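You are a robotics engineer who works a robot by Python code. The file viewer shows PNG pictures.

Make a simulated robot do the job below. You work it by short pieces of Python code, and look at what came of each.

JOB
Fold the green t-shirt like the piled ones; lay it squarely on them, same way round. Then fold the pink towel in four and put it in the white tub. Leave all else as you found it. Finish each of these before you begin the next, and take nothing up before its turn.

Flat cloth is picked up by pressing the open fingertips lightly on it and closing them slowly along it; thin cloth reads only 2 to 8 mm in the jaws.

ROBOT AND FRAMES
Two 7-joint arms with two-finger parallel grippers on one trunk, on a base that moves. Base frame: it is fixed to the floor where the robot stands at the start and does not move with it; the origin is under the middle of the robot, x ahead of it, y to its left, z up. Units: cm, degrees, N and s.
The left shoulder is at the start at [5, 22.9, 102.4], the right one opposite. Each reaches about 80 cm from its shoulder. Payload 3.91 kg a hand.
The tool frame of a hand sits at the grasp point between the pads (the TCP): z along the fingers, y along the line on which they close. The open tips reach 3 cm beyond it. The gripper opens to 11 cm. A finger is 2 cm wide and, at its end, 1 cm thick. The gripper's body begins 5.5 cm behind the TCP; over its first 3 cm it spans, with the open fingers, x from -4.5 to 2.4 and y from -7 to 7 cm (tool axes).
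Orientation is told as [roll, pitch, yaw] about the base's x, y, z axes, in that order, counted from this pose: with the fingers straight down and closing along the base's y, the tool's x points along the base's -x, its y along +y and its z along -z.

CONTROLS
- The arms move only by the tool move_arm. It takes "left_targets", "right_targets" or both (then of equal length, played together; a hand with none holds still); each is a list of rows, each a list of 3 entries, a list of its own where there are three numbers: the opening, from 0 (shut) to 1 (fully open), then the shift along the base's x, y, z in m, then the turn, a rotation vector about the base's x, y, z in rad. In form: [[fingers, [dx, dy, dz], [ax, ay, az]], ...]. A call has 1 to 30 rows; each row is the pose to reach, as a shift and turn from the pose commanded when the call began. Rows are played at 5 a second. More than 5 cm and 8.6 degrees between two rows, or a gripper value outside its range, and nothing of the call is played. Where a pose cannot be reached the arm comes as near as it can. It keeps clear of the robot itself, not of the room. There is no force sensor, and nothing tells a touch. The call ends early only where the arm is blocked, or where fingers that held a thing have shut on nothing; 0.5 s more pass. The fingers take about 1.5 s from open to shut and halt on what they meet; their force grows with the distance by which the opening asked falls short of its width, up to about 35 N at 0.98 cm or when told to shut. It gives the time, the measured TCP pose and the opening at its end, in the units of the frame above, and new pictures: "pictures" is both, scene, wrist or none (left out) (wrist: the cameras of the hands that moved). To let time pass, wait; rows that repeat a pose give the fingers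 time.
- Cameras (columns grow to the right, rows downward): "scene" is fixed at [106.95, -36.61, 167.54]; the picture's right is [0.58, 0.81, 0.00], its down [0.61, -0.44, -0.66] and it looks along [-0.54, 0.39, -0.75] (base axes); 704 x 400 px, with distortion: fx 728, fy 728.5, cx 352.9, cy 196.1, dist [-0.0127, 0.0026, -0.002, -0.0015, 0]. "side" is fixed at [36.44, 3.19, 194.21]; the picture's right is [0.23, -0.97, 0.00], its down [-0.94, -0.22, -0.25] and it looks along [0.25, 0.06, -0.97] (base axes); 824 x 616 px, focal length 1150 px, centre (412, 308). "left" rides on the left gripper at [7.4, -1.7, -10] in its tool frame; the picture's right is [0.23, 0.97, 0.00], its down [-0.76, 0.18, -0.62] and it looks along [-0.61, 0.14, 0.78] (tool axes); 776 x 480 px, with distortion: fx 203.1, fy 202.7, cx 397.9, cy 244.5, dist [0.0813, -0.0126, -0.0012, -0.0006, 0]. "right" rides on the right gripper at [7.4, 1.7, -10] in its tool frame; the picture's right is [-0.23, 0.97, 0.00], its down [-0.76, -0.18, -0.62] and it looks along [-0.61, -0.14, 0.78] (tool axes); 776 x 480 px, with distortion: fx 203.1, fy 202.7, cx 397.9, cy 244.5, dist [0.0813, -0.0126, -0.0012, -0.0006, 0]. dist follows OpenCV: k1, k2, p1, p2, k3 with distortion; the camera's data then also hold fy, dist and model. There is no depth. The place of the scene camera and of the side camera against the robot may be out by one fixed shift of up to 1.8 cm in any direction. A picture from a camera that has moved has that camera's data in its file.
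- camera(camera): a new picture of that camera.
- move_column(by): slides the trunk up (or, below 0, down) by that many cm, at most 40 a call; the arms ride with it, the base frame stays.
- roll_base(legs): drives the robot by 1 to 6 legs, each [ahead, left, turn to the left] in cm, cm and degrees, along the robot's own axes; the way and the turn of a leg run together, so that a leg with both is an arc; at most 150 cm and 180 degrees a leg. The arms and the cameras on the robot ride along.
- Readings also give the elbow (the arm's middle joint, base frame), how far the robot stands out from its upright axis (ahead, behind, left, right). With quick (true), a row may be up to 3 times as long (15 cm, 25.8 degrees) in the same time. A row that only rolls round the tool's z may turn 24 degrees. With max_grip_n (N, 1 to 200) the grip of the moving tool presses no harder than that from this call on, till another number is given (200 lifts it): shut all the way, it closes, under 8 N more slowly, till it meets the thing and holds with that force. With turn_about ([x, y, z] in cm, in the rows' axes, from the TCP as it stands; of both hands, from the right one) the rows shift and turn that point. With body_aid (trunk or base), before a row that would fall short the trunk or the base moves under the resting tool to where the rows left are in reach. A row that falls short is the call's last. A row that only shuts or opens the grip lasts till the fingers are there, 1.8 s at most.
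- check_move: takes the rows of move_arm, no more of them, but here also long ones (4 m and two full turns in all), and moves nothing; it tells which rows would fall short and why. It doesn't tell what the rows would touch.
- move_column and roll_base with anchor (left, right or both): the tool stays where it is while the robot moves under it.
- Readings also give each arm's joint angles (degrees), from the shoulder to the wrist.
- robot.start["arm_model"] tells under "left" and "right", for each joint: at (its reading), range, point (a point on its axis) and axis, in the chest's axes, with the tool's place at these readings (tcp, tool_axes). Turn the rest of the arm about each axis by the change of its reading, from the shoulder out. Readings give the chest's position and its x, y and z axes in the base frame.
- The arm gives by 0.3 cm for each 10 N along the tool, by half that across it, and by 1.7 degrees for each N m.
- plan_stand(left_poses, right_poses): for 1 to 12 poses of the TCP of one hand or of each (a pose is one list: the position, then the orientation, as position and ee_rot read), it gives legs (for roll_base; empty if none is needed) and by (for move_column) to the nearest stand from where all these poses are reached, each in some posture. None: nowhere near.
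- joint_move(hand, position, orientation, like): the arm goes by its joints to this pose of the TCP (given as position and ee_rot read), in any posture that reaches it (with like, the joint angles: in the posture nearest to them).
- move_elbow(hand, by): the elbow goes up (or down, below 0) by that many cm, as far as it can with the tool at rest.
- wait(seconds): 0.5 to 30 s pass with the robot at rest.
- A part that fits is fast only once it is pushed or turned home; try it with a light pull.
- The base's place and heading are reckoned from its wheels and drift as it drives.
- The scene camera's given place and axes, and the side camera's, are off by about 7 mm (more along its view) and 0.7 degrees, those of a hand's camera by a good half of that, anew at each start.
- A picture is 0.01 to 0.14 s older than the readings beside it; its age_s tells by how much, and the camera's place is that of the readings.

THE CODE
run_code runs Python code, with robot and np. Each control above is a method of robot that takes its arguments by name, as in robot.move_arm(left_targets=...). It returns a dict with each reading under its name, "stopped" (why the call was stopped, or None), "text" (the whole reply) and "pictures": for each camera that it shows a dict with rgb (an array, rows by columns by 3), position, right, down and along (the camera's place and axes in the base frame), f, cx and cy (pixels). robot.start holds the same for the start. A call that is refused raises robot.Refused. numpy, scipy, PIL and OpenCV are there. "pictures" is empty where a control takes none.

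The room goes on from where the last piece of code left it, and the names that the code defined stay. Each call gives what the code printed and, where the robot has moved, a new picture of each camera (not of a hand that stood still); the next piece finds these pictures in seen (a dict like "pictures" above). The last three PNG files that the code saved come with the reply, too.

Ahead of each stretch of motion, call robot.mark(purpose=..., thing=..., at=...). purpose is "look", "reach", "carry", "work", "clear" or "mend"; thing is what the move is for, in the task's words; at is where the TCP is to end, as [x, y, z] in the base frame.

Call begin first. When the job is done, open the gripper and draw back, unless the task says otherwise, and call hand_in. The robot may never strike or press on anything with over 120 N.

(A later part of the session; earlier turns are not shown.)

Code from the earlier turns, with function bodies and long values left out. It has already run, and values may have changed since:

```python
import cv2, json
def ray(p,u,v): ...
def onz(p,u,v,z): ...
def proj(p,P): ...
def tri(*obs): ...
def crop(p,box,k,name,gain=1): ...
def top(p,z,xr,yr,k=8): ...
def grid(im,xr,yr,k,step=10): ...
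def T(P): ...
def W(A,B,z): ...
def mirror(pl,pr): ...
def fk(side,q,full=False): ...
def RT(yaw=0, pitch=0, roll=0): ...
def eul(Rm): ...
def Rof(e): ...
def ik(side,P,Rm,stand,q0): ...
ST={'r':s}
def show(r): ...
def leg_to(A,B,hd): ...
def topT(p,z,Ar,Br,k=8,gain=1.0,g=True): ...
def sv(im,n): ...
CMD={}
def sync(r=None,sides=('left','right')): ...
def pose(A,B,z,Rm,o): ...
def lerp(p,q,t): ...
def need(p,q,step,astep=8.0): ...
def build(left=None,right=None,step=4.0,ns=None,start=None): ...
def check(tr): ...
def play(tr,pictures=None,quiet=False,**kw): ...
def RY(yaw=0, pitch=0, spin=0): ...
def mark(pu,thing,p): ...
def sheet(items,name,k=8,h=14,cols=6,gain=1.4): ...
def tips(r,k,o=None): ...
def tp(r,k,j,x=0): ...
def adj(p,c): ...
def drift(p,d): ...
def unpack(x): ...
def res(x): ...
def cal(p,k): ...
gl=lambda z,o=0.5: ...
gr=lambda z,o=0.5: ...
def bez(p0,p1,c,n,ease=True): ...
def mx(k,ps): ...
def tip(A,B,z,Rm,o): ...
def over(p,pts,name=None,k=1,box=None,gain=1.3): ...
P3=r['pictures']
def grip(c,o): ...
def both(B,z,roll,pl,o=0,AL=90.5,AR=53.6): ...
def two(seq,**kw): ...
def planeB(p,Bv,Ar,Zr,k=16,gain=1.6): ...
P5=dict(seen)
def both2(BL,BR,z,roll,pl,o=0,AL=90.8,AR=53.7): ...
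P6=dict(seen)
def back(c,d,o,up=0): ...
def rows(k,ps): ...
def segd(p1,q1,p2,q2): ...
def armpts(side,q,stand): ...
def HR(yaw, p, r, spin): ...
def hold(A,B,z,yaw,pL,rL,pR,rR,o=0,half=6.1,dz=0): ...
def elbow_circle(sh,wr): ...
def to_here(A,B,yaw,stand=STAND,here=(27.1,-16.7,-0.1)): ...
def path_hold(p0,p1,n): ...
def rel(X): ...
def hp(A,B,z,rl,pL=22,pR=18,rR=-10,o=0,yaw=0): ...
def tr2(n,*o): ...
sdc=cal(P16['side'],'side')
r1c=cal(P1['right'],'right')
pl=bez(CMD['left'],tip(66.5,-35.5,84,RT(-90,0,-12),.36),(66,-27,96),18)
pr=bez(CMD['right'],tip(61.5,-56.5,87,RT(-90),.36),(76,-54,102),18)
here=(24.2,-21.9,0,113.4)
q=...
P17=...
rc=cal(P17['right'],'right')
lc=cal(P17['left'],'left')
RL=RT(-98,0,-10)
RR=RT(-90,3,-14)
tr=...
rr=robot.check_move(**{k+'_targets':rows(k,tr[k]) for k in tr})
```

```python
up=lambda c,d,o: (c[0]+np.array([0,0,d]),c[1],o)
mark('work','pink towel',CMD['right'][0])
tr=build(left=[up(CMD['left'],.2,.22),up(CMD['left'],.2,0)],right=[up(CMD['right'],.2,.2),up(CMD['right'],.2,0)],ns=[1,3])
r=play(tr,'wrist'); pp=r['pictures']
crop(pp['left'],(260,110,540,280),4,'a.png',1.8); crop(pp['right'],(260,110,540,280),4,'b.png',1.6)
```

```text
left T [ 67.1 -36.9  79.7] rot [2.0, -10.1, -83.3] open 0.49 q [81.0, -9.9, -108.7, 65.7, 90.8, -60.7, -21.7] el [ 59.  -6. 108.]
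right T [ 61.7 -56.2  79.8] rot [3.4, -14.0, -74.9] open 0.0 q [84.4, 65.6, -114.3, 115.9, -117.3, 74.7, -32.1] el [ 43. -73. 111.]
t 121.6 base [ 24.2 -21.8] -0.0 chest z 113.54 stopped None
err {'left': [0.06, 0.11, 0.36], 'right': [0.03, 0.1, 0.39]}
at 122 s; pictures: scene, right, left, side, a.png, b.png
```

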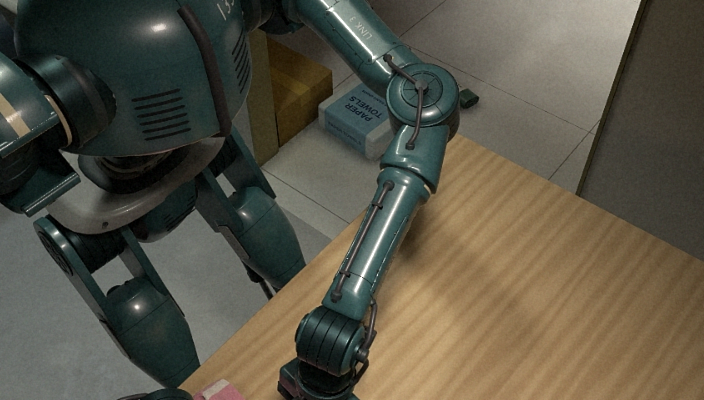

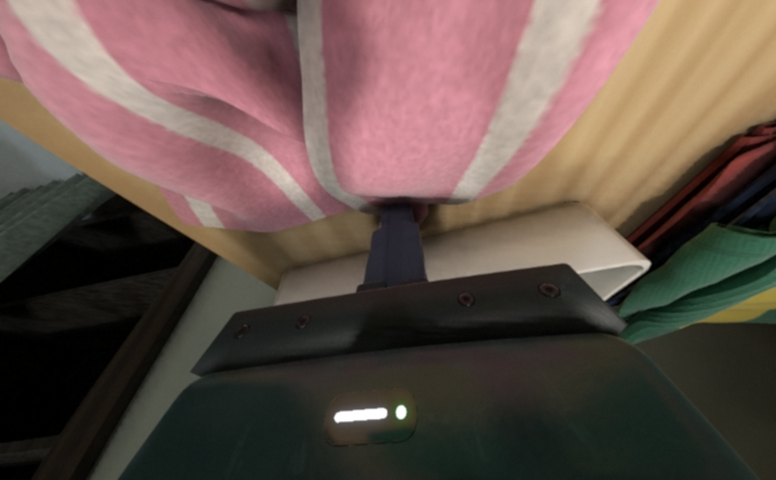

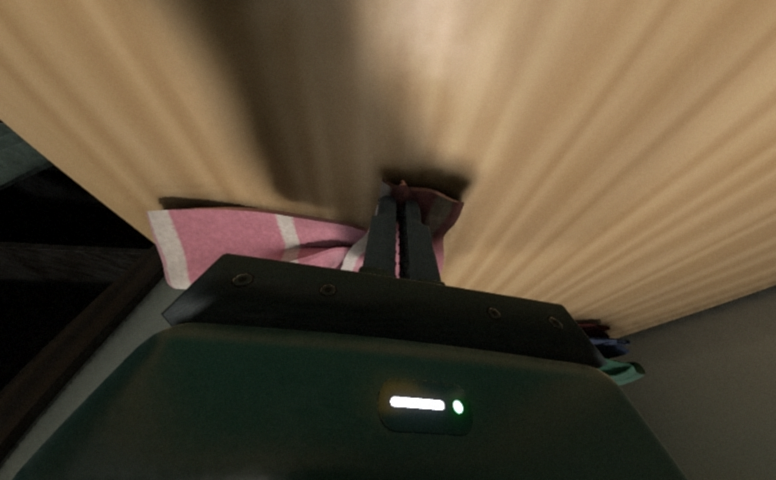

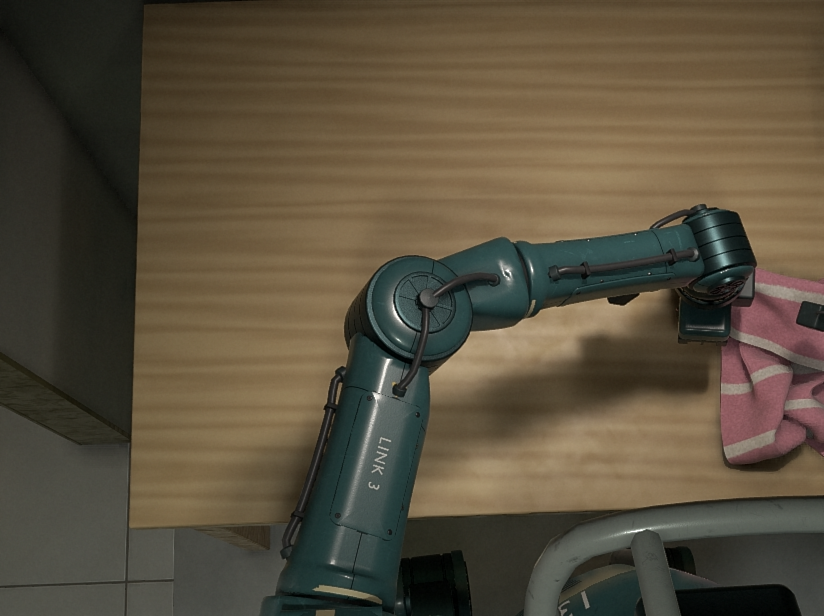

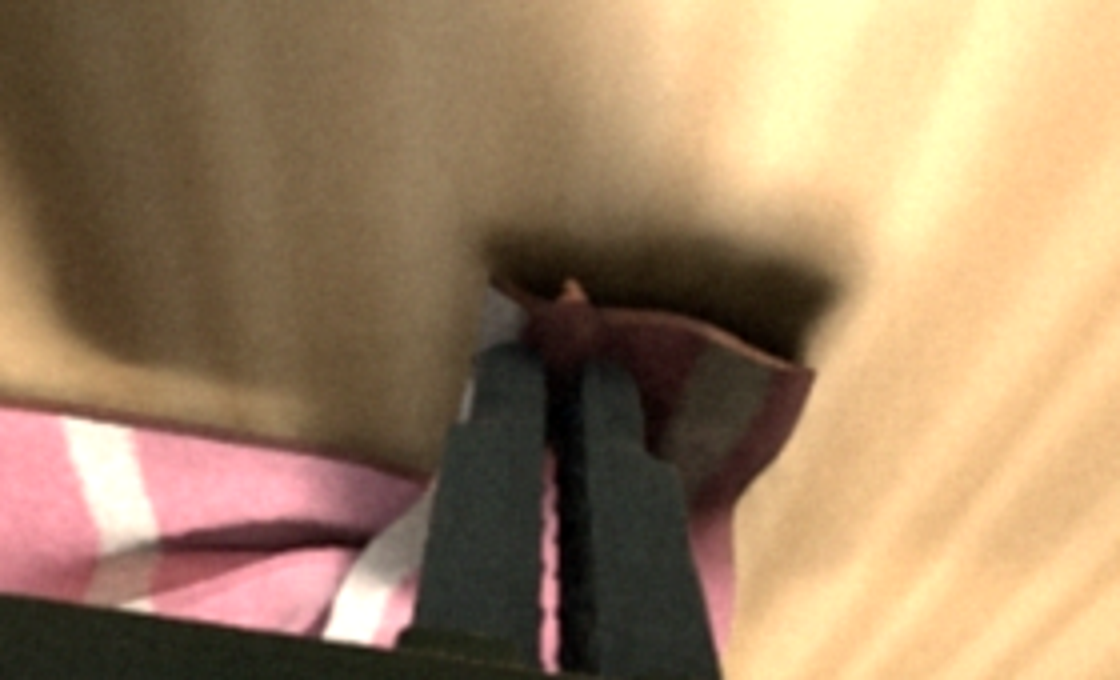

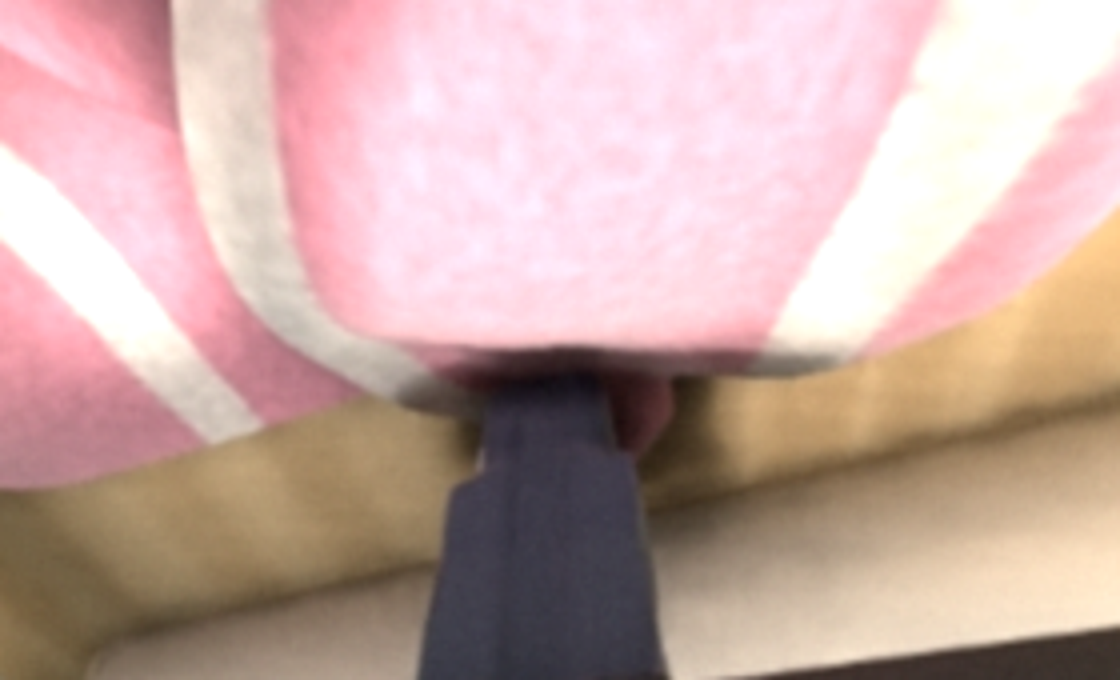

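```python
mark('mend','pink towel',(60.5,-56.5,87))
tr=build(right=[tip(61.8,-56.8,79.5,RR,.1),tip(60.5,-56.8,84.5,RT(-90,0,-4),.36)],step=[1.5,2])
r=play(tr,'wrist'); P18=r['pictures']; rc=cal(P18['right'],'right')
crop(P18['right'],(220,40,560,260),3.4,'b.png',1.4)
sv(topT(rc,76.7,(46,76),(-66,-42),28,1.3),'a.png')
```

```text
left T [ 67.1 -36.9  79.6] rot [2.0, -10.1, -83.2] open 0.49 q [81.1, -9.9, -108.7, 65.7, 90.9, -60.8, -21.7] el [ 59.  -6. 108.]
right T [ 60.5 -56.6  87.4] rot [-0.2, -4.0, -74.9] open 3.99 q [92.0, 75.7, -106.6, 120.0, -99.7, 80.0, -44.6] el [ 39. -75. 113.]
t 124.0 base [ 24.2 -21.8] -0.0 chest z 113.54 stopped None
err {'right': [0.0, 0.03, -0.06]}
at 124 s; pictures: scene, right, side, b.png, a.png
```

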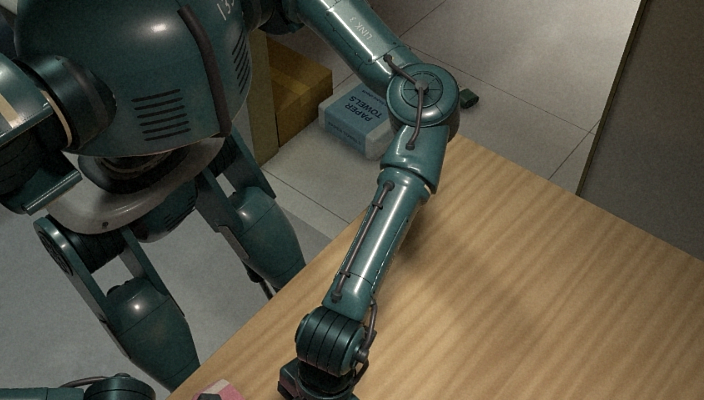

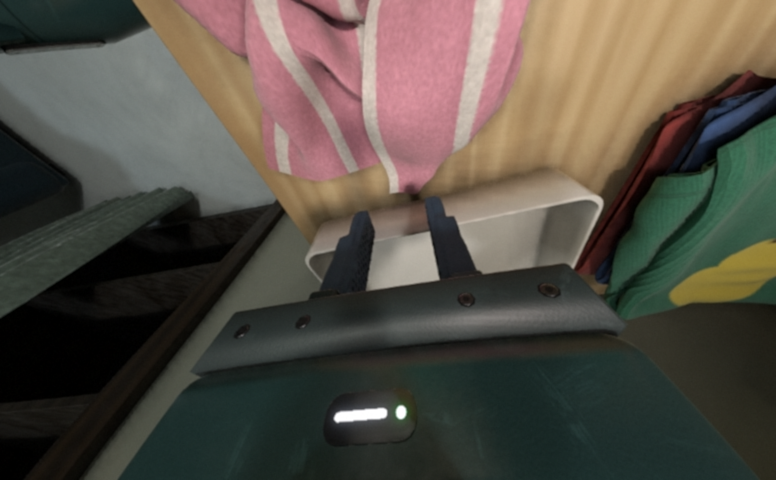

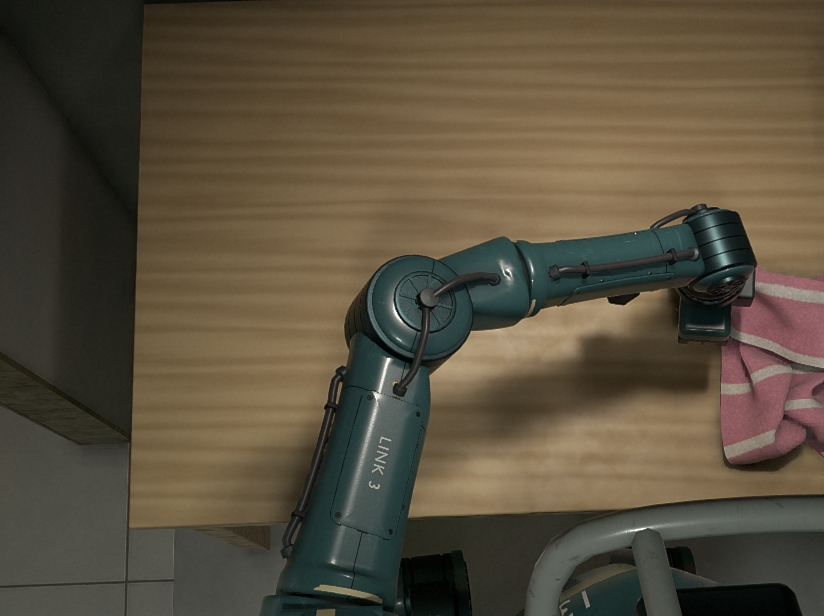

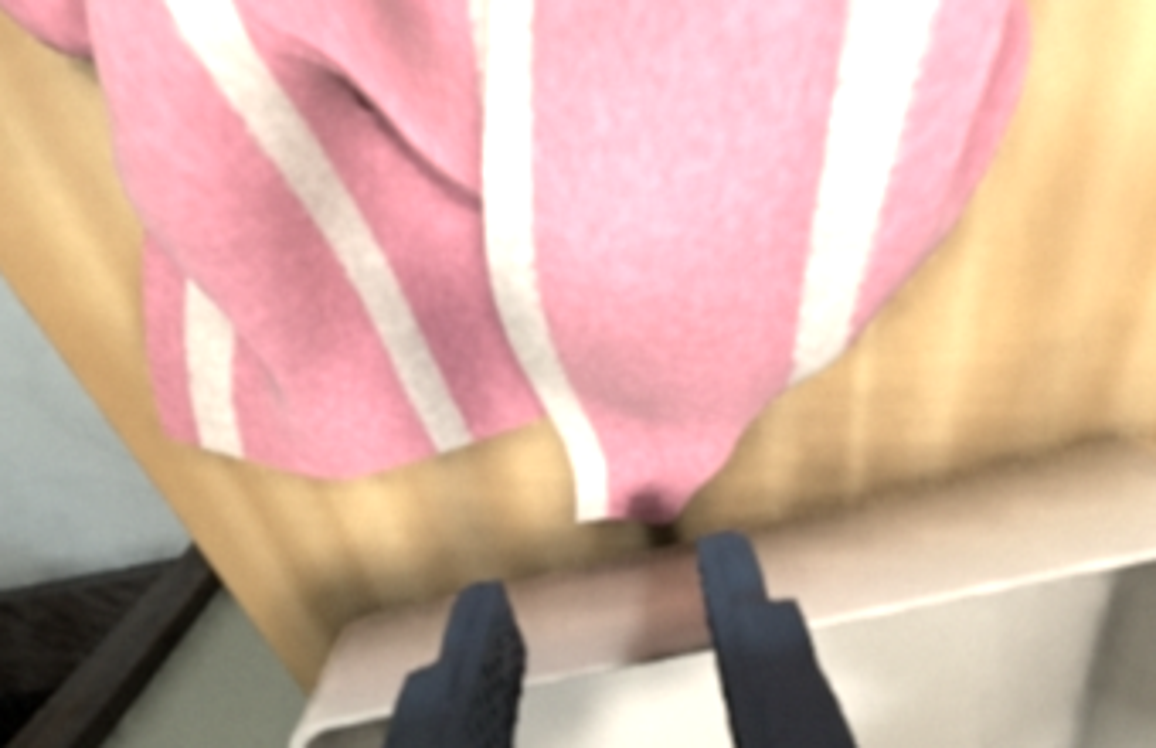

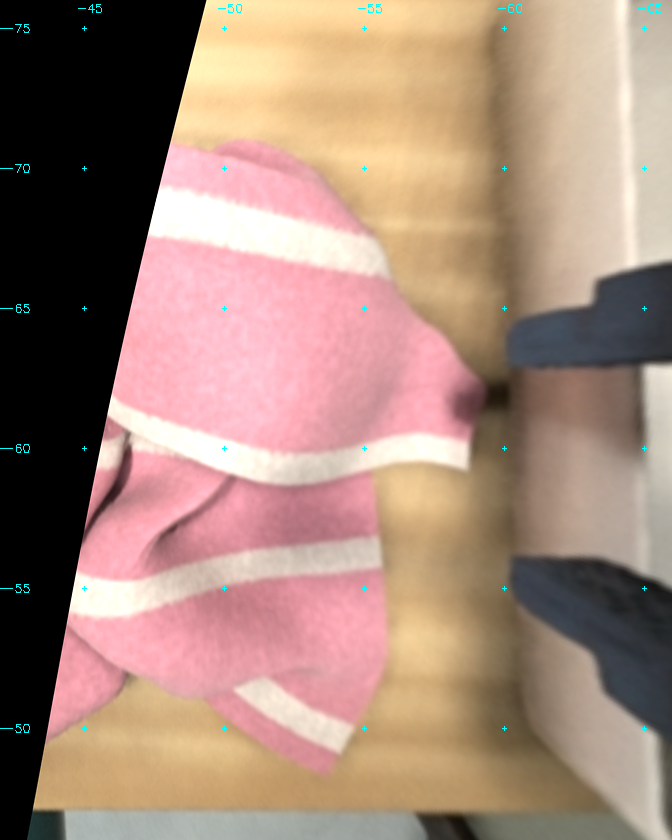

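```python
c=CMD['left']
pl=build(left=[up(c,3,0)],ns=[3])['left']
pl+=bez(pl[-1],tip(69,-16,117,RT(-90,0,-12),0),(68,-33,103),21)
pr=bez(CMD['right'],tip(66,-50,97,RT(-90,0,35),.6),(61,-57,99),24)
tr=dict(left=pl,right=pr); print(mx('left',pl),mx('right',pr))
q=np.array(ST['r']['right_joint angles'])
for p in pr[3::4]: q,e,el=ik('right',W(*p[0]),p[1],here,q); print(round(e,1),el.round(0),end='; ')
rr=robot.check_move(**{k+'_targets':rows(k,tr[k]) for k in tr}); print(rr['text'])
```

```text
(np.float64(2.6), np.float64(0.5)) (np.float64(0.84), np.float64(2.0))
0.0 [ 37. -75. 114.]; 0.0 [ 36. -75. 114.]; 0.0 [ 36. -75. 114.]; 0.0 [ 36. -75. 114.]; 0.0 [ 37. -75. 114.]; 0.0 [ 38. -74. 114.]; every row is in reach
at 124 s; pictures: scene, side
```

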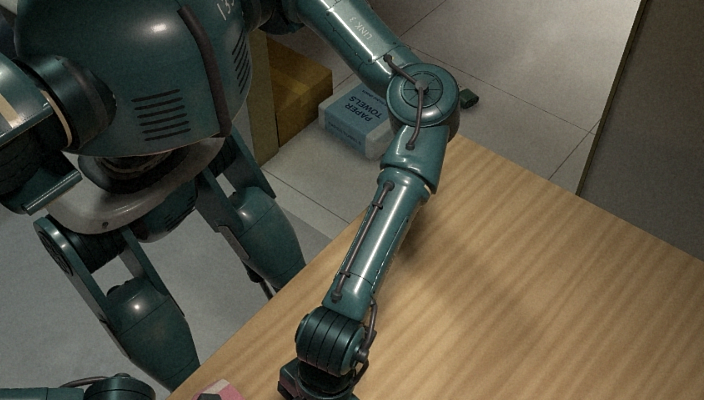

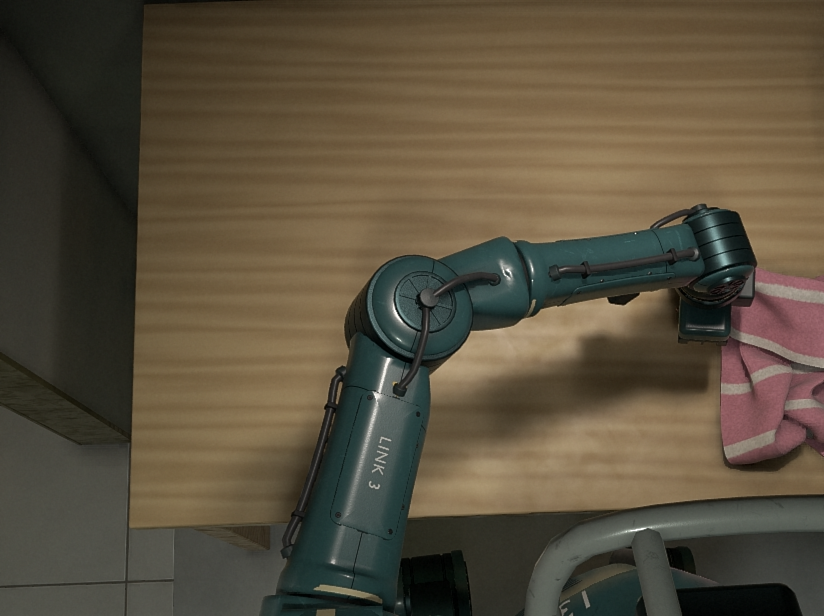

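```python
mark('mend','pink towel',tr['left'][-1][0])
r=play(tr,'both'); P19=r['pictures']; P19['side']=robot.camera(camera='side')['pictures']['side']
```

```text
left T [ 68.9 -15.2 119.9] rot [0.1, -12.0, -75.2] open 0.42 q [119.1, 25.4, -85.2, 81.4, 120.4, -99.5, -27.1] el [ 54.  12. 127.]
right T [ 66.  -51.7  99.4] rot [-0.1, 35.1, -75.1] open 6.44 q [98.5, 76.0, -96.8, 103.2, -55.7, 75.6, -66.7] el [ 38. -75. 114.]
t 129.9 base [ 24.2 -21.8] -0.0 chest z 113.24 stopped None
err {'left': [-0.05, 0.13, -0.01], 'right': [-0.0, -0.01, -0.01]}
at 131 s; pictures: scene, right, left, side
```

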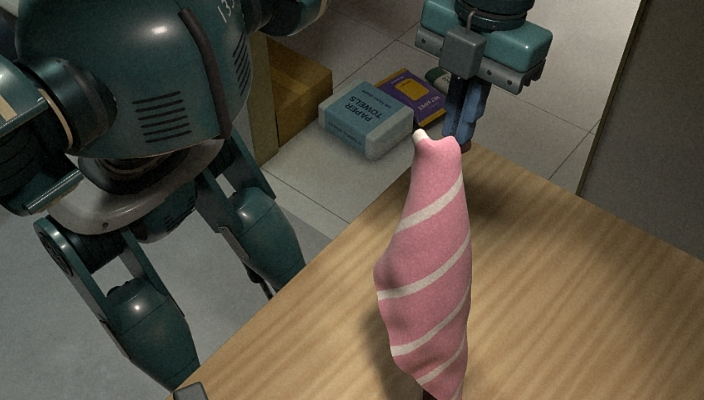

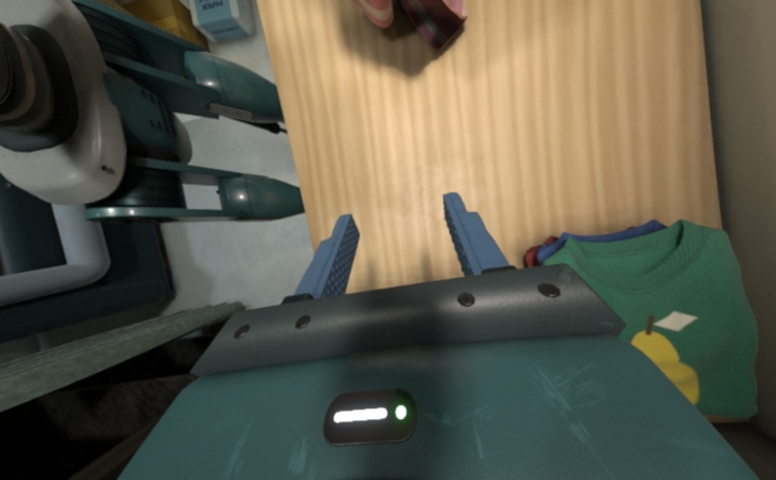

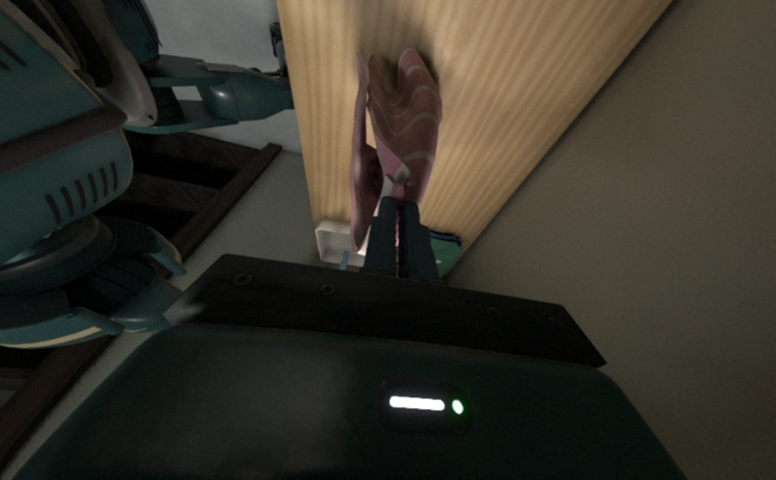

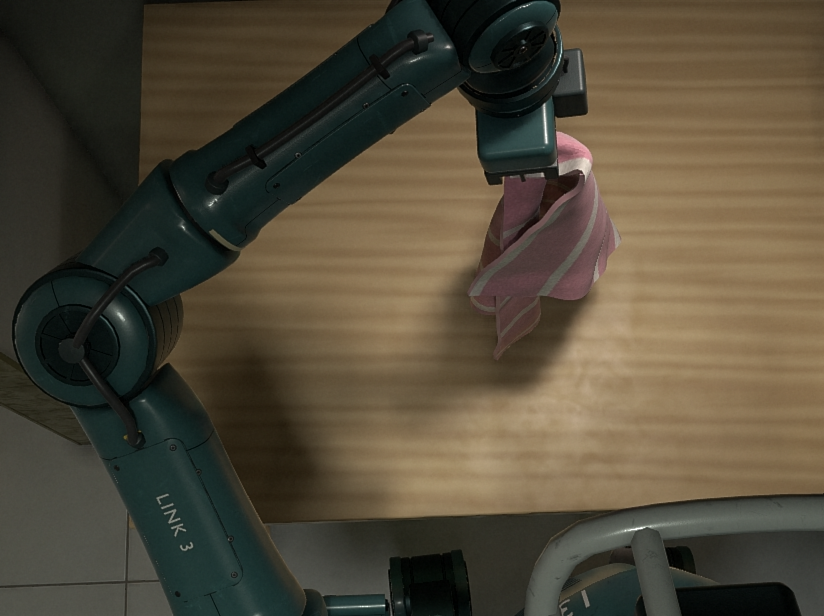

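```python
crop(P19['side'],(450,110,640,380),4.2,'a.png',1.9)
crop(P19['left'],(320,30,470,260),5,'b.png',2.4)
crop(P19['scene'],(350,110,500,400),4,'c.png',1.5)
sdc=cal(P19['side'],'side'); lc=cal(P19['left'],'left'); scc=cal(P19['scene'],'scene'); rc=cal(P19['right'],'right')
tr2('corner',(sdc,469,295),(lc,359,52))
tr2('corner2',(sdc,497,360),(lc,371,52))
tr2('top bend',(sdc,585,170),(scc,419,133),(lc,357,249))
tr2('bottom',(sdc,620,243),(rc,466,12))
```

```text
corner [ 63.2 -11.8  99.5] [0.16, 0.16]
corner2 [ 62.3 -15.7  76.7] [0.26, 0.26]
top bend [ 66.7 -19.4 118.7] [0.28, 0.02, 0.29]
bottom [ 74.2 -28.5  85. ] [1.9, 1.9]
at 131 s; pictures: a.png, b.png, c.png
```

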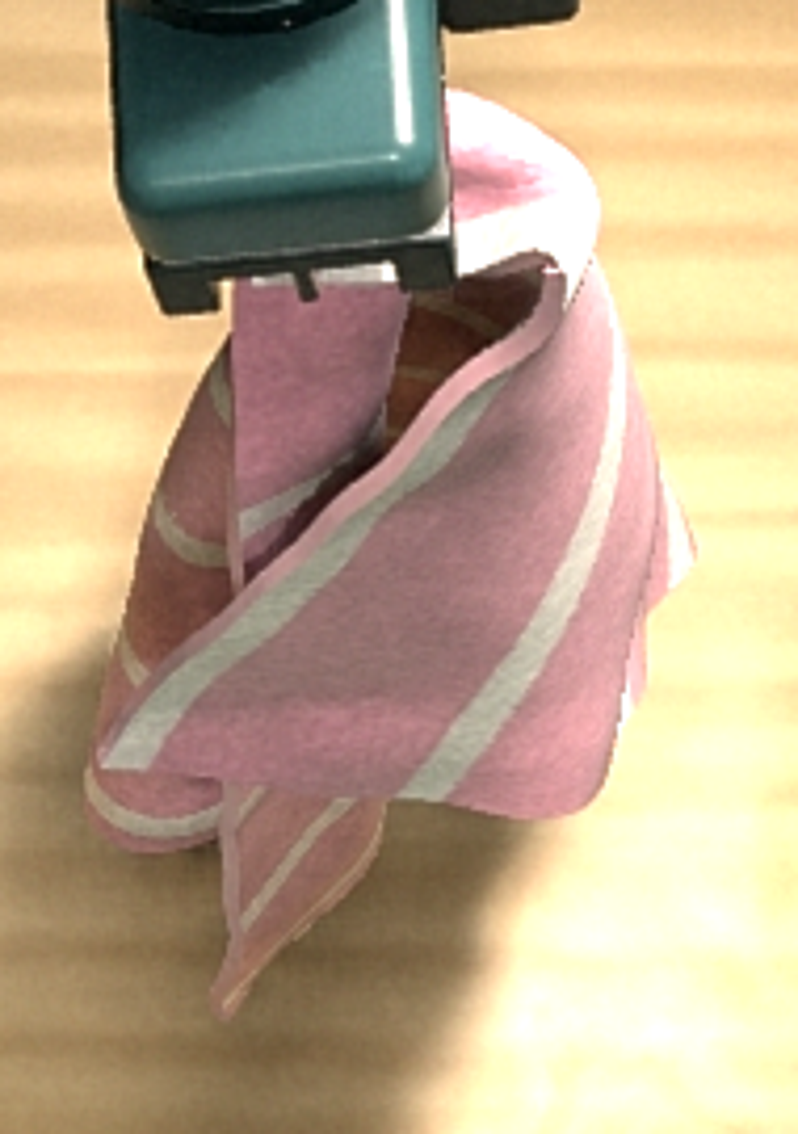

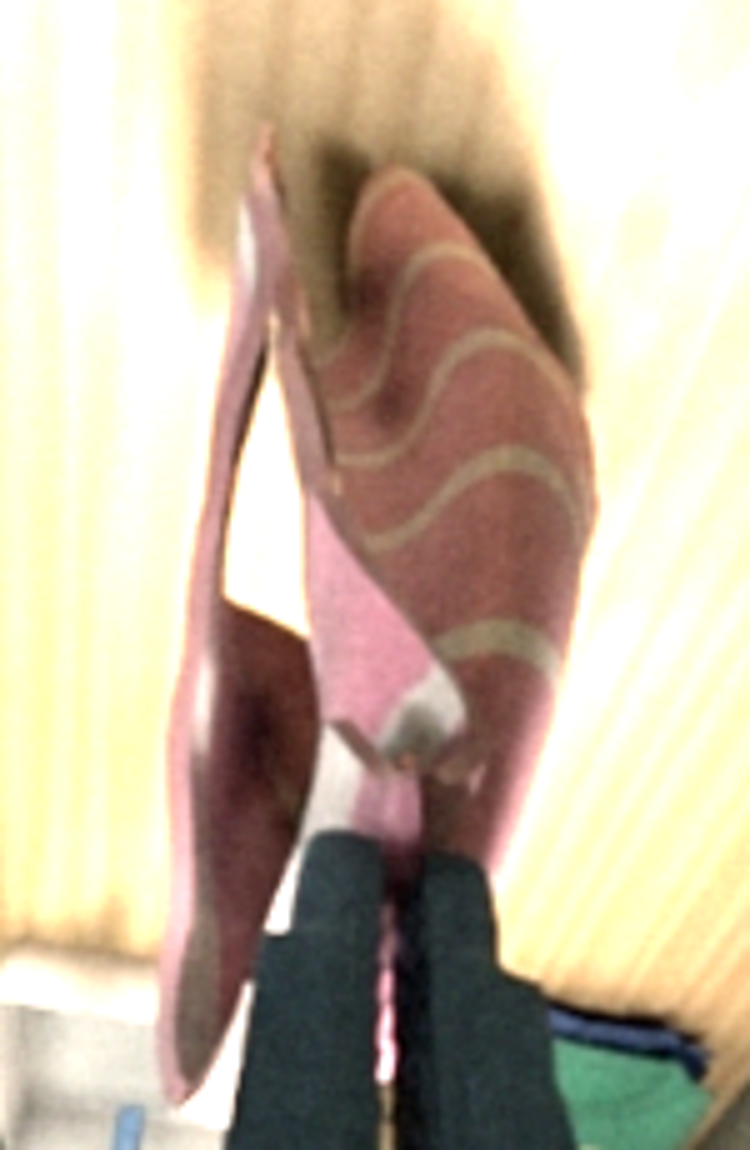

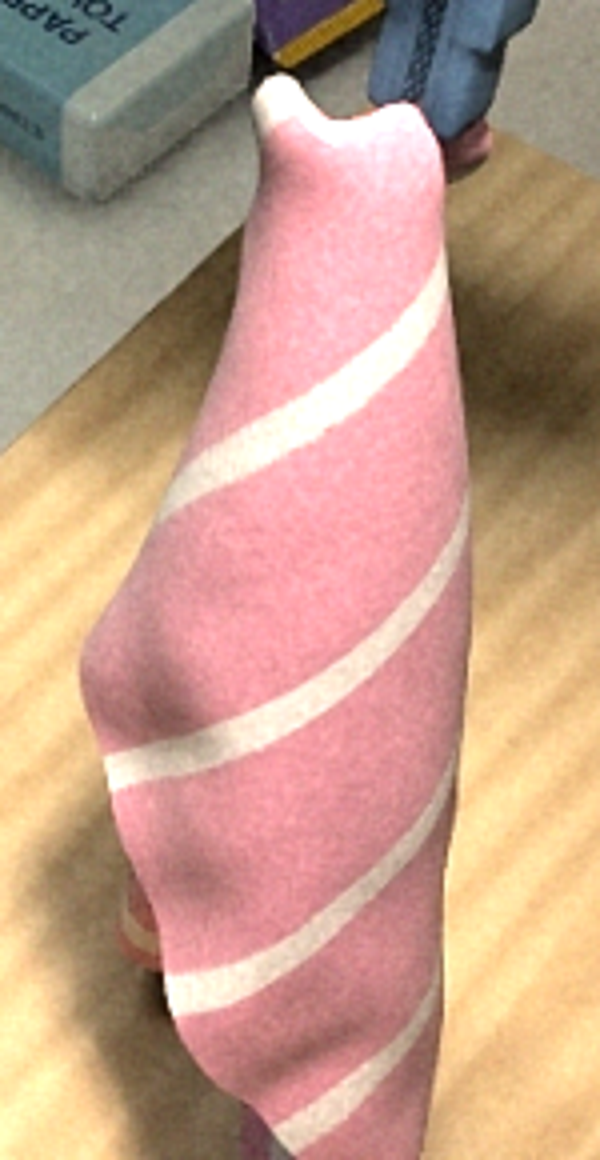

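```python
n=20; t0=np.array([69,-16,117.]); pl=[]
for j in range(1,n+1):
    t=j/n; t=.7*t+.3*t*t*(3-2*t)
    pl.append(tip(*(t0+(np.array([73,-11,120.])-t0)*t),RY(-90+140*t,12,0),0))
Rg=RY(60,70,180); d=T(Rg[:,2])
pr=bez(CMD['right'],tip(*(np.array([74.7,-18,103.])-11*d),Rg,.6),(66,-42,105),n)
tr=dict(left=pl,right=pr); print(mx('left',pl),mx('right',pr))
q=np.array(ST['r']['right_joint angles'])
for p in pr[3::4]: q,e,el=ik('right',W(*p[0]),p[1],here,q); print(round(e,1),el.round(0),q.round(0),end='; ')
check(dict(left=pl+[pl[-1]],right=pr+[tip(*(np.array([74.7,-18,103.])+3*d),Rg,.6)]))
```

```text
(np.float64(0.34), np.float64(8.0)) (np.float64(1.5), np.float64(2.9))
0.0 [ 38. -75. 115.] [ 99.  77. -96. 108. -54.  69. -61.]; 0.0 [ 38. -75. 115.] [ 99.  77. -95. 115. -53.  57. -52.]; 0.0 [ 40. -74. 115.] [ 99.  74. -95. 121. -57.  41. -39.]; 0.0 [ 42. -73. 116.] [101.  68. -99. 127. -72.  24. -16.]; 0.0 [ 45. -71. 114.] [  94.   63.  -92.  129. -104.   21.   17.]; 21 rows; every row is in reach
at 134 s; pictures: scene, side
```

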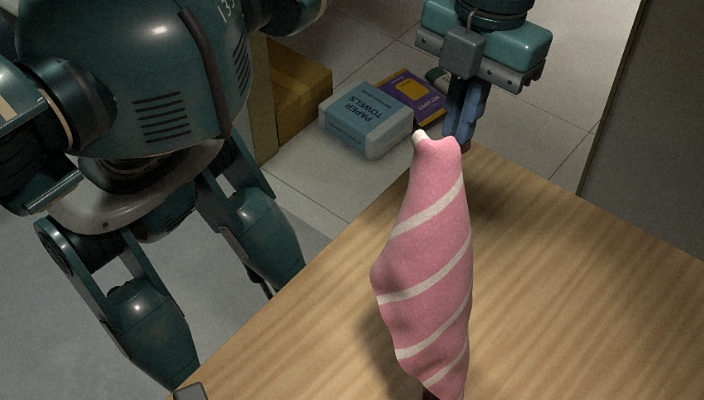

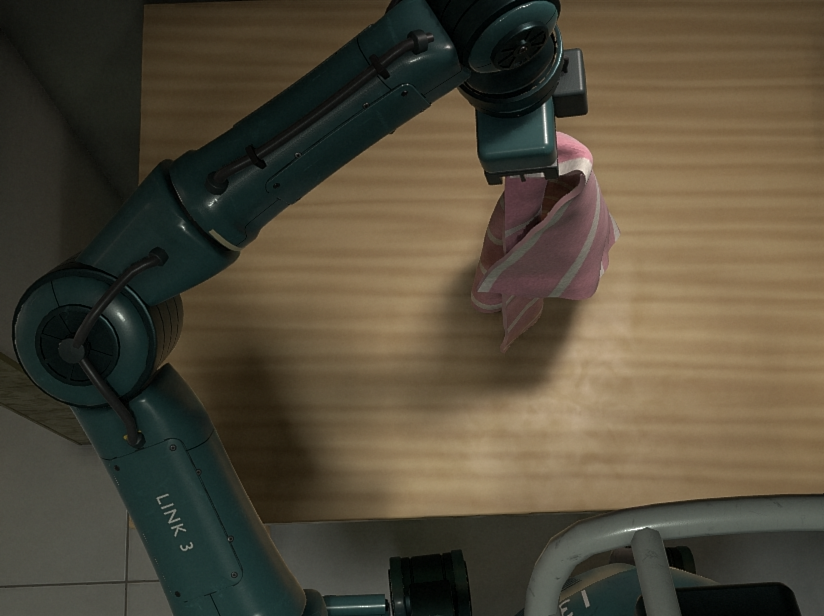

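```python
mark('reach','pink towel',(75,-17.5,103))
r=play(tr)
P20={k:robot.camera(camera=k)['pictures'][k] for k in('left','right','side','scene')}
crop(P20['right'],(230,0,560,300),3.3,'a.png',1.5); crop(P20['left'],(280,0,520,280),3.6,'b.png',2)
```

```text
left T [ 72.6 -11.4 123. ] rot [0.1, -11.9, 64.8] open 0.42 q [135.8, 15.6, -109.5, 70.2, 120.8, -102.8, 98.3] el [ 51.   7. 135.]
right T [ 68.1 -29.4 107.8] rot [-0.2, 69.8, -105.2] open 6.44 q [105.3, 61.4, -105.1, 128.4, -106.2, 15.5, 22.3] el [ 45. -71. 117.]
t 138.6 base [ 24.2 -21.8] -0.0 chest z 113.37 stopped None
err {'left': [0.02, 0.11, 0.03], 'right': [-0.06, 0.02, 0.03]}
at 140 s; pictures: scene, right, left, side, a.png, b.png
```

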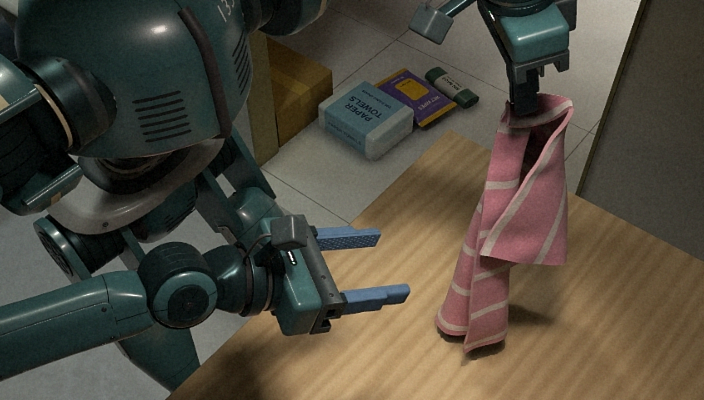

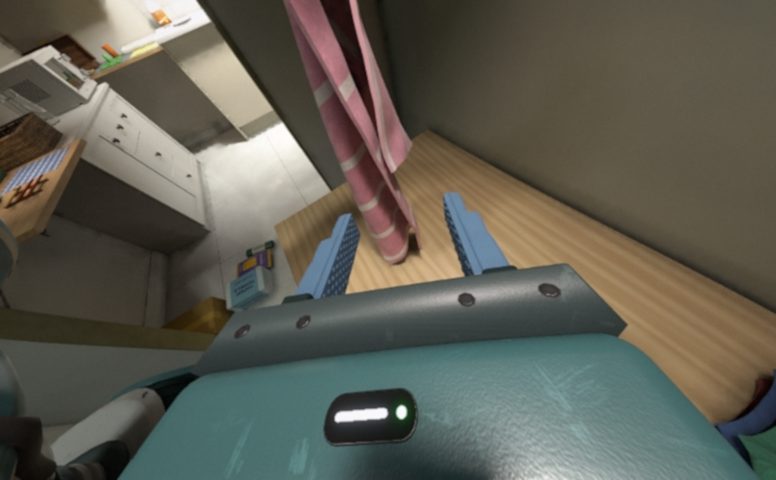

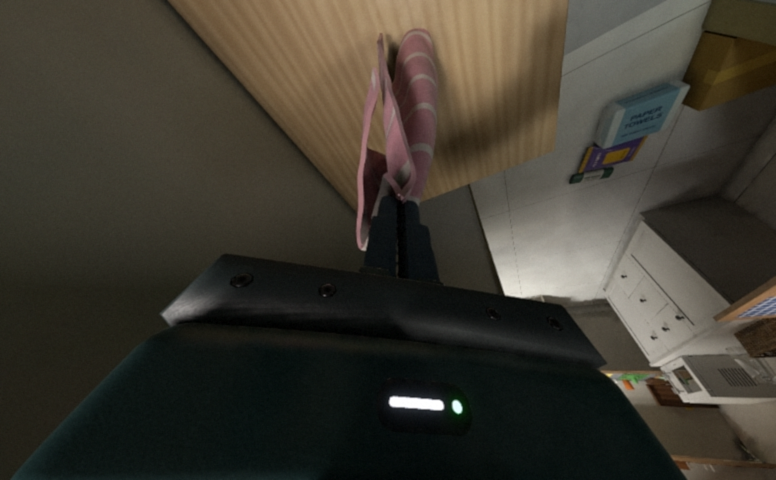

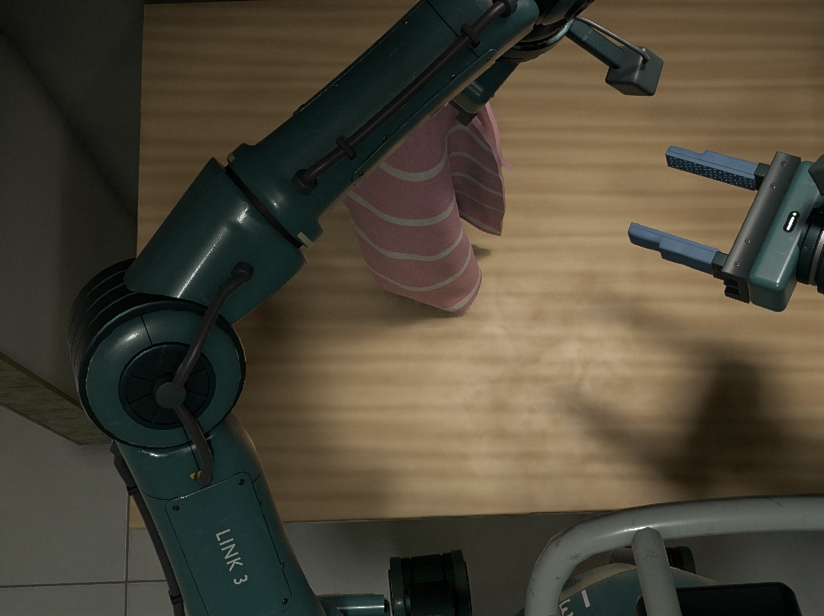

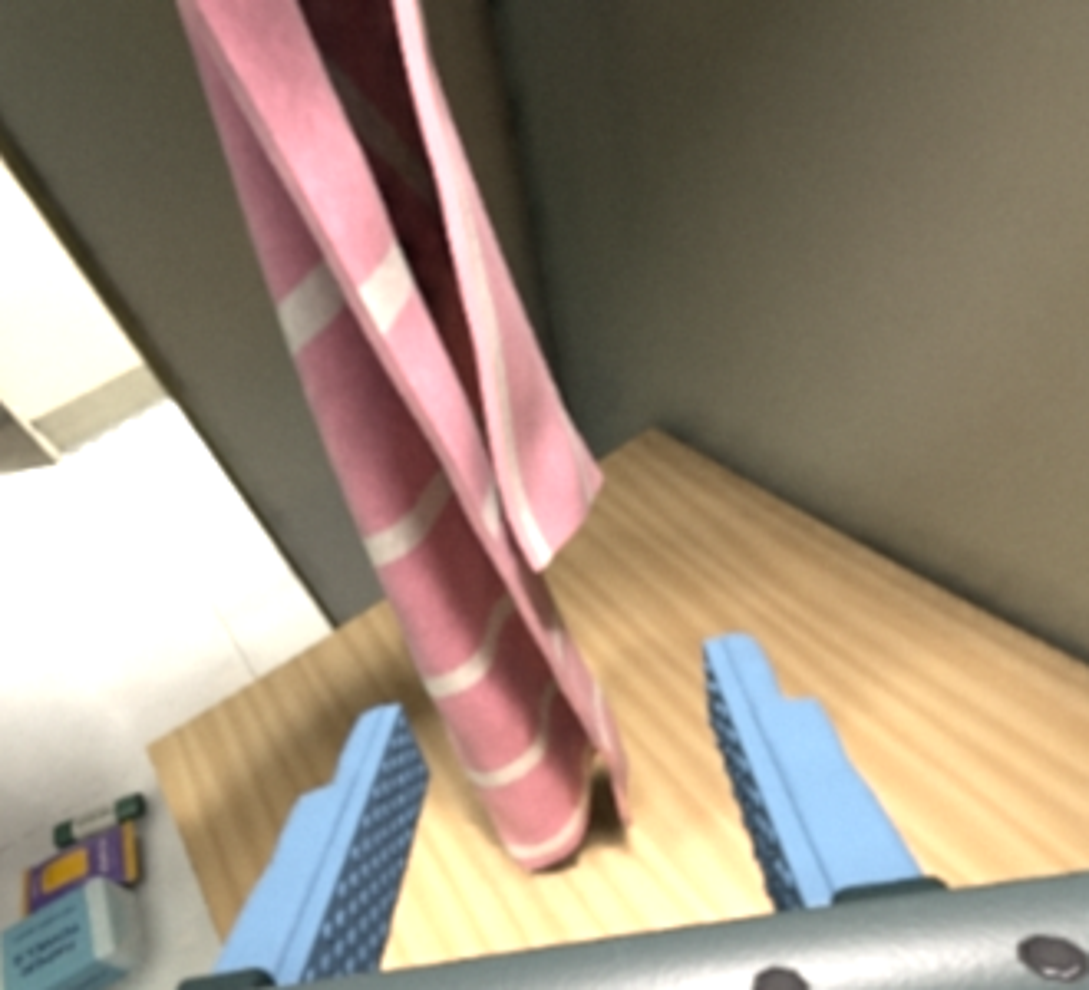

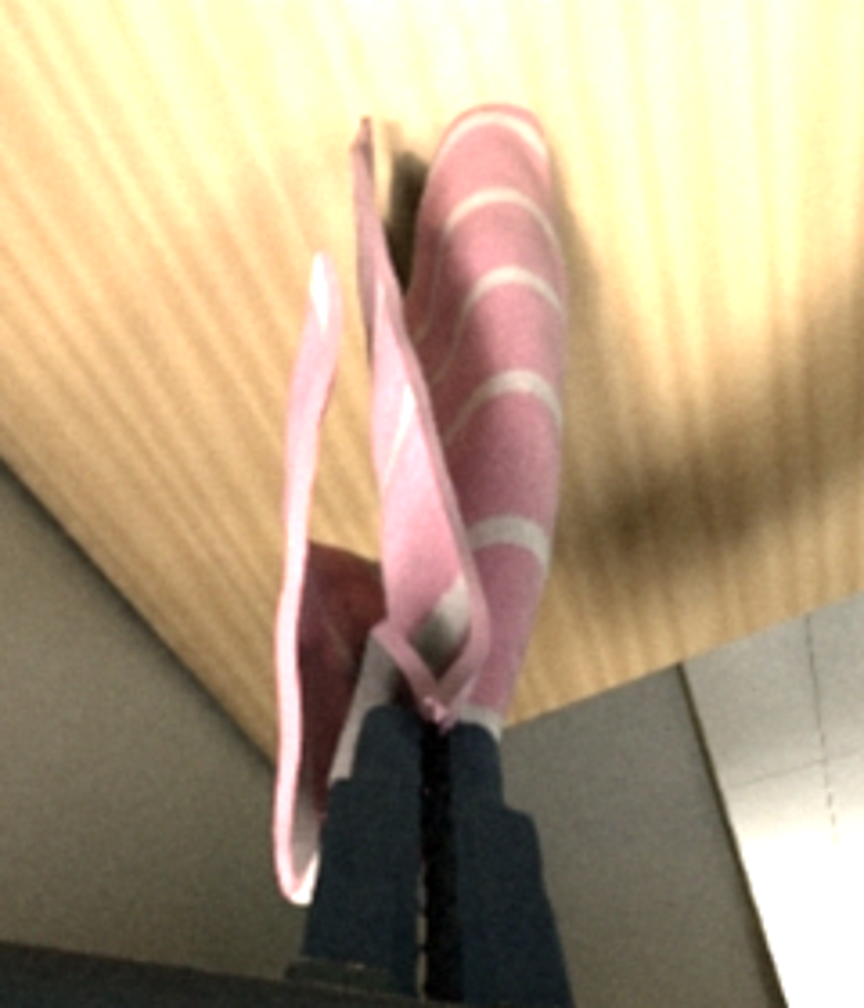

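```python
P20={k:robot.camera(camera=k)['pictures'][k] for k in('left','right','side','scene')}
sdc=cal(P20['side'],'side'); lc=cal(P20['left'],'left'); scc=cal(P20['scene'],'scene'); rc=cal(P20['right'],'right')
def gridcrop(p,box,k,name,gain=1.5,st=20):
    im=over(p,[],None,k,box,gain)
    for u in range(-(-box[0]//st)*st,box[2],st):
        cv2.putText(im,str(u),(int((u-box[0]+.5)*k)-10,12),0,.4,(0,255,255),1)
        for v in range(-(-box[1]//st)*st,box[3],st): cv2.drawMarker(im,(int((u-box[0]+.5)*k),int((v-box[1]+.5)*k)),(0,255,255),cv2.MARKER_CROSS,5,1)
    for v in range(-(-box[1]//st)*st,box[3],st): cv2.putText(im,str(v),(2,int((v-box[1]+.5)*k)+4),0,.4,(0,255,255),1)
    sv(im,name)
gridcrop(scc,(430,85,590,300),4.6,'a.png',1.5); gridcrop(rc,(290,0,440,200),5,'b.png',1.4); gridcrop(lc,(340,20,450,160),6.5,'c.png',1.7)
```

```text
at 141 s; pictures: a.png, b.png, c.png
```

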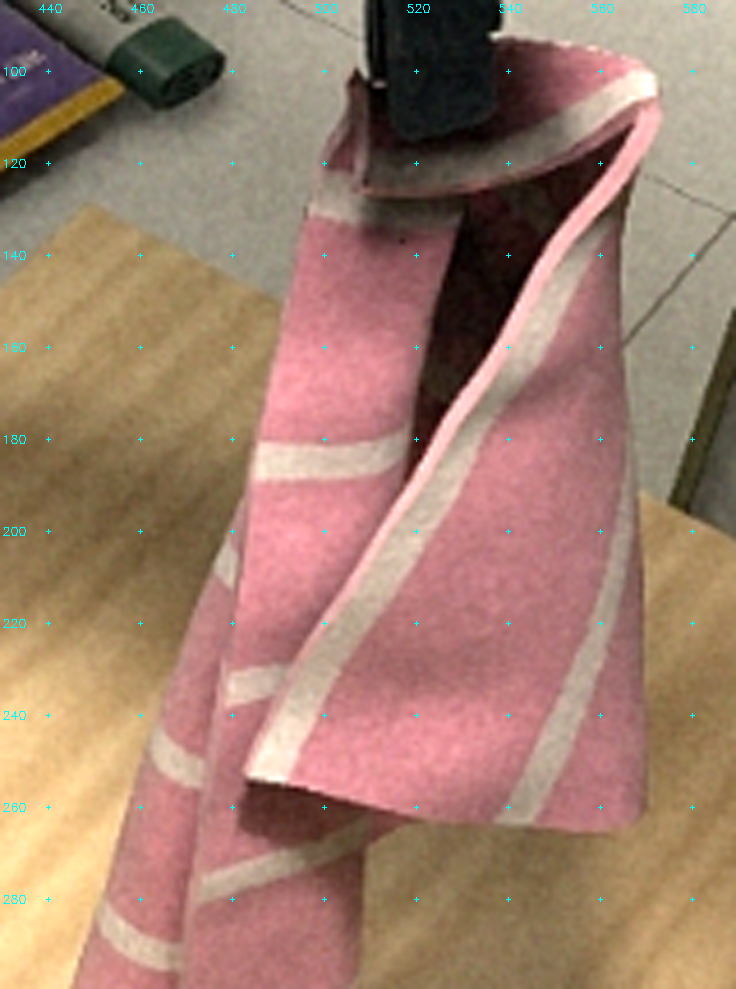

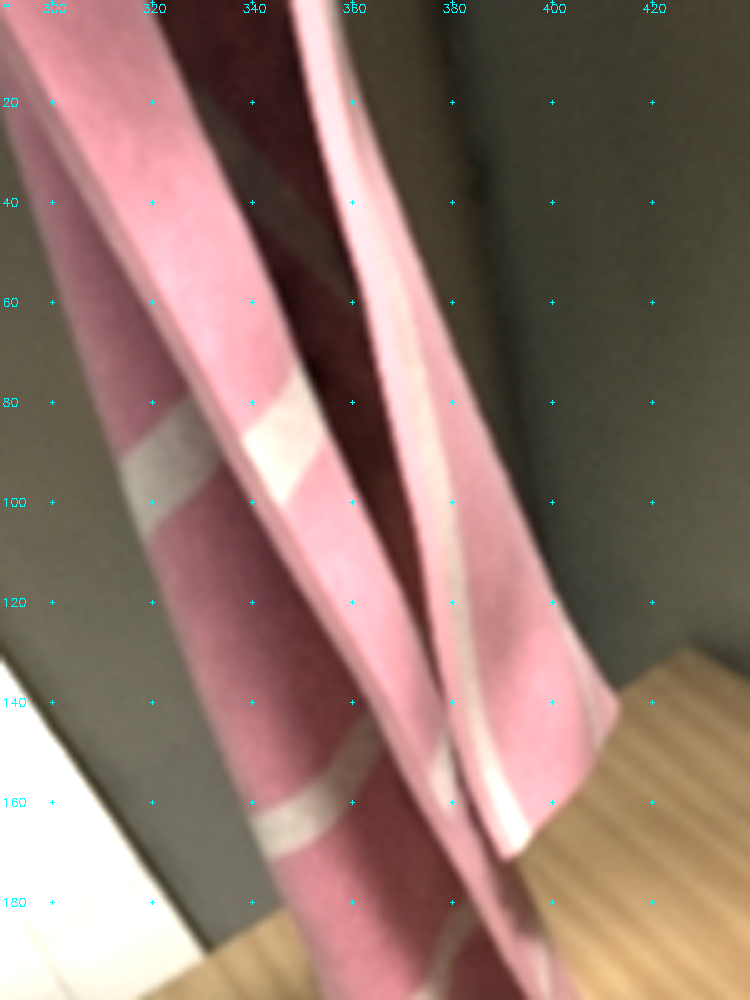

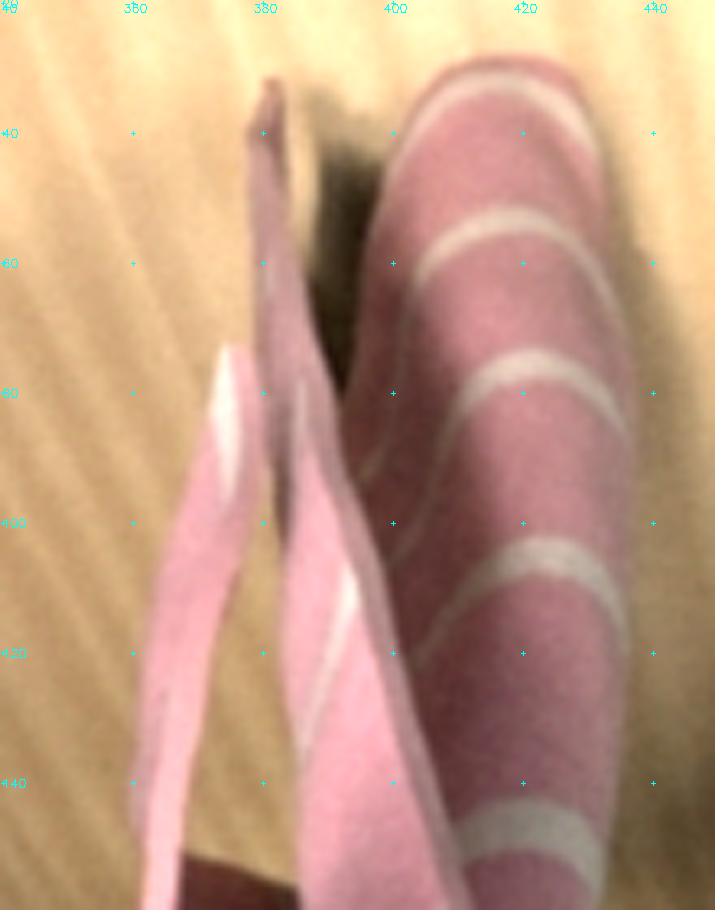

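```python
tr2('corner',(scc,483,253),(rc,391,171),(lc,375.5,72.5))
tr2('corner s/r',(scc,483,253),(rc,391,171))
tr2('corner l/r',(lc,375.5,72.5),(rc,391,171))
tr2('wing side stripe',(scc,541,263),(rc,410,145))
tr2('wing bend',(scc,569,262),(rc,413,141))
tr2('inner s2',(scc,484,185),(rc,340,94),(lc,396,108))
tr2('inner s3',(scc,478,235),(rc,376,157),(lc,388,78))
tr2('inner s4',(scc,472,278),(rc,395,193))
def curve_tri(pa,ptsa,pb,ptsb):
    pts=np.array(ptsb,float); dense=np.vstack([np.linspace(a,b,30) for a,b in zip(pts,pts[1:])]); out=[]
    for u,v in ptsa:
        best=min((tri((pa,u,v),(pb,*w)) for w in dense[::2]),key=lambda x:x[1][0]); out.append((T(best[0]).round(1).tolist(),best[1][0]))
    return out
print('free edge',curve_tri(scc,[(489,240),(499,220),(514,198),(528,174),(548,140)],rc,[(391,171),(385,161),(380,143),(376,120),(371,92),(364,60),(355,20),(351,0)]))
print('inner fold',curve_tri(scc,[(517,182),(522,160)],rc,[(377,135),(365,107),(352,77),(340,50),(322,5)]))
```

```text
corner [ 74.3 -15.7 101.5] [0.12, 0.3, 0.25]
corner s/r [ 74.4 -15.9 101.7] [0.16, 0.16]
corner l/r [ 74.3 -15.7 101.4] [0.26, 0.26]
wing side stripe [ 80.  -12.1 100.5] [0.15, 0.15]
wing bend [82.2 -8.9 98.7] [0.44, 0.44]
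inner s2 [ 72.2 -14.2 110.4] [0.05, 0.34, 0.3]
inner s3 [ 73.1 -15.2 103.7] [0.15, 0.43, 0.45]
inner s4 [ 74.1 -16.8  98.3] [0.35, 0.35]
free edge [([74.5, -15.2, 103.7], 0.01), ([75.0, -14.8, 107.2], 0.02), ([75.7, -14.1, 110.7], 0.0), ([76.3, -13.4, 114.2], 0.0), ([76.8, -9.8, 114.9], 1.29)]
inner fold [([74.9, -12.0, 110.9], 0.01), ([74.7, -11.7, 113.9], 0.02)]
at 141 s; pictures: none, as the robot has not moved
```

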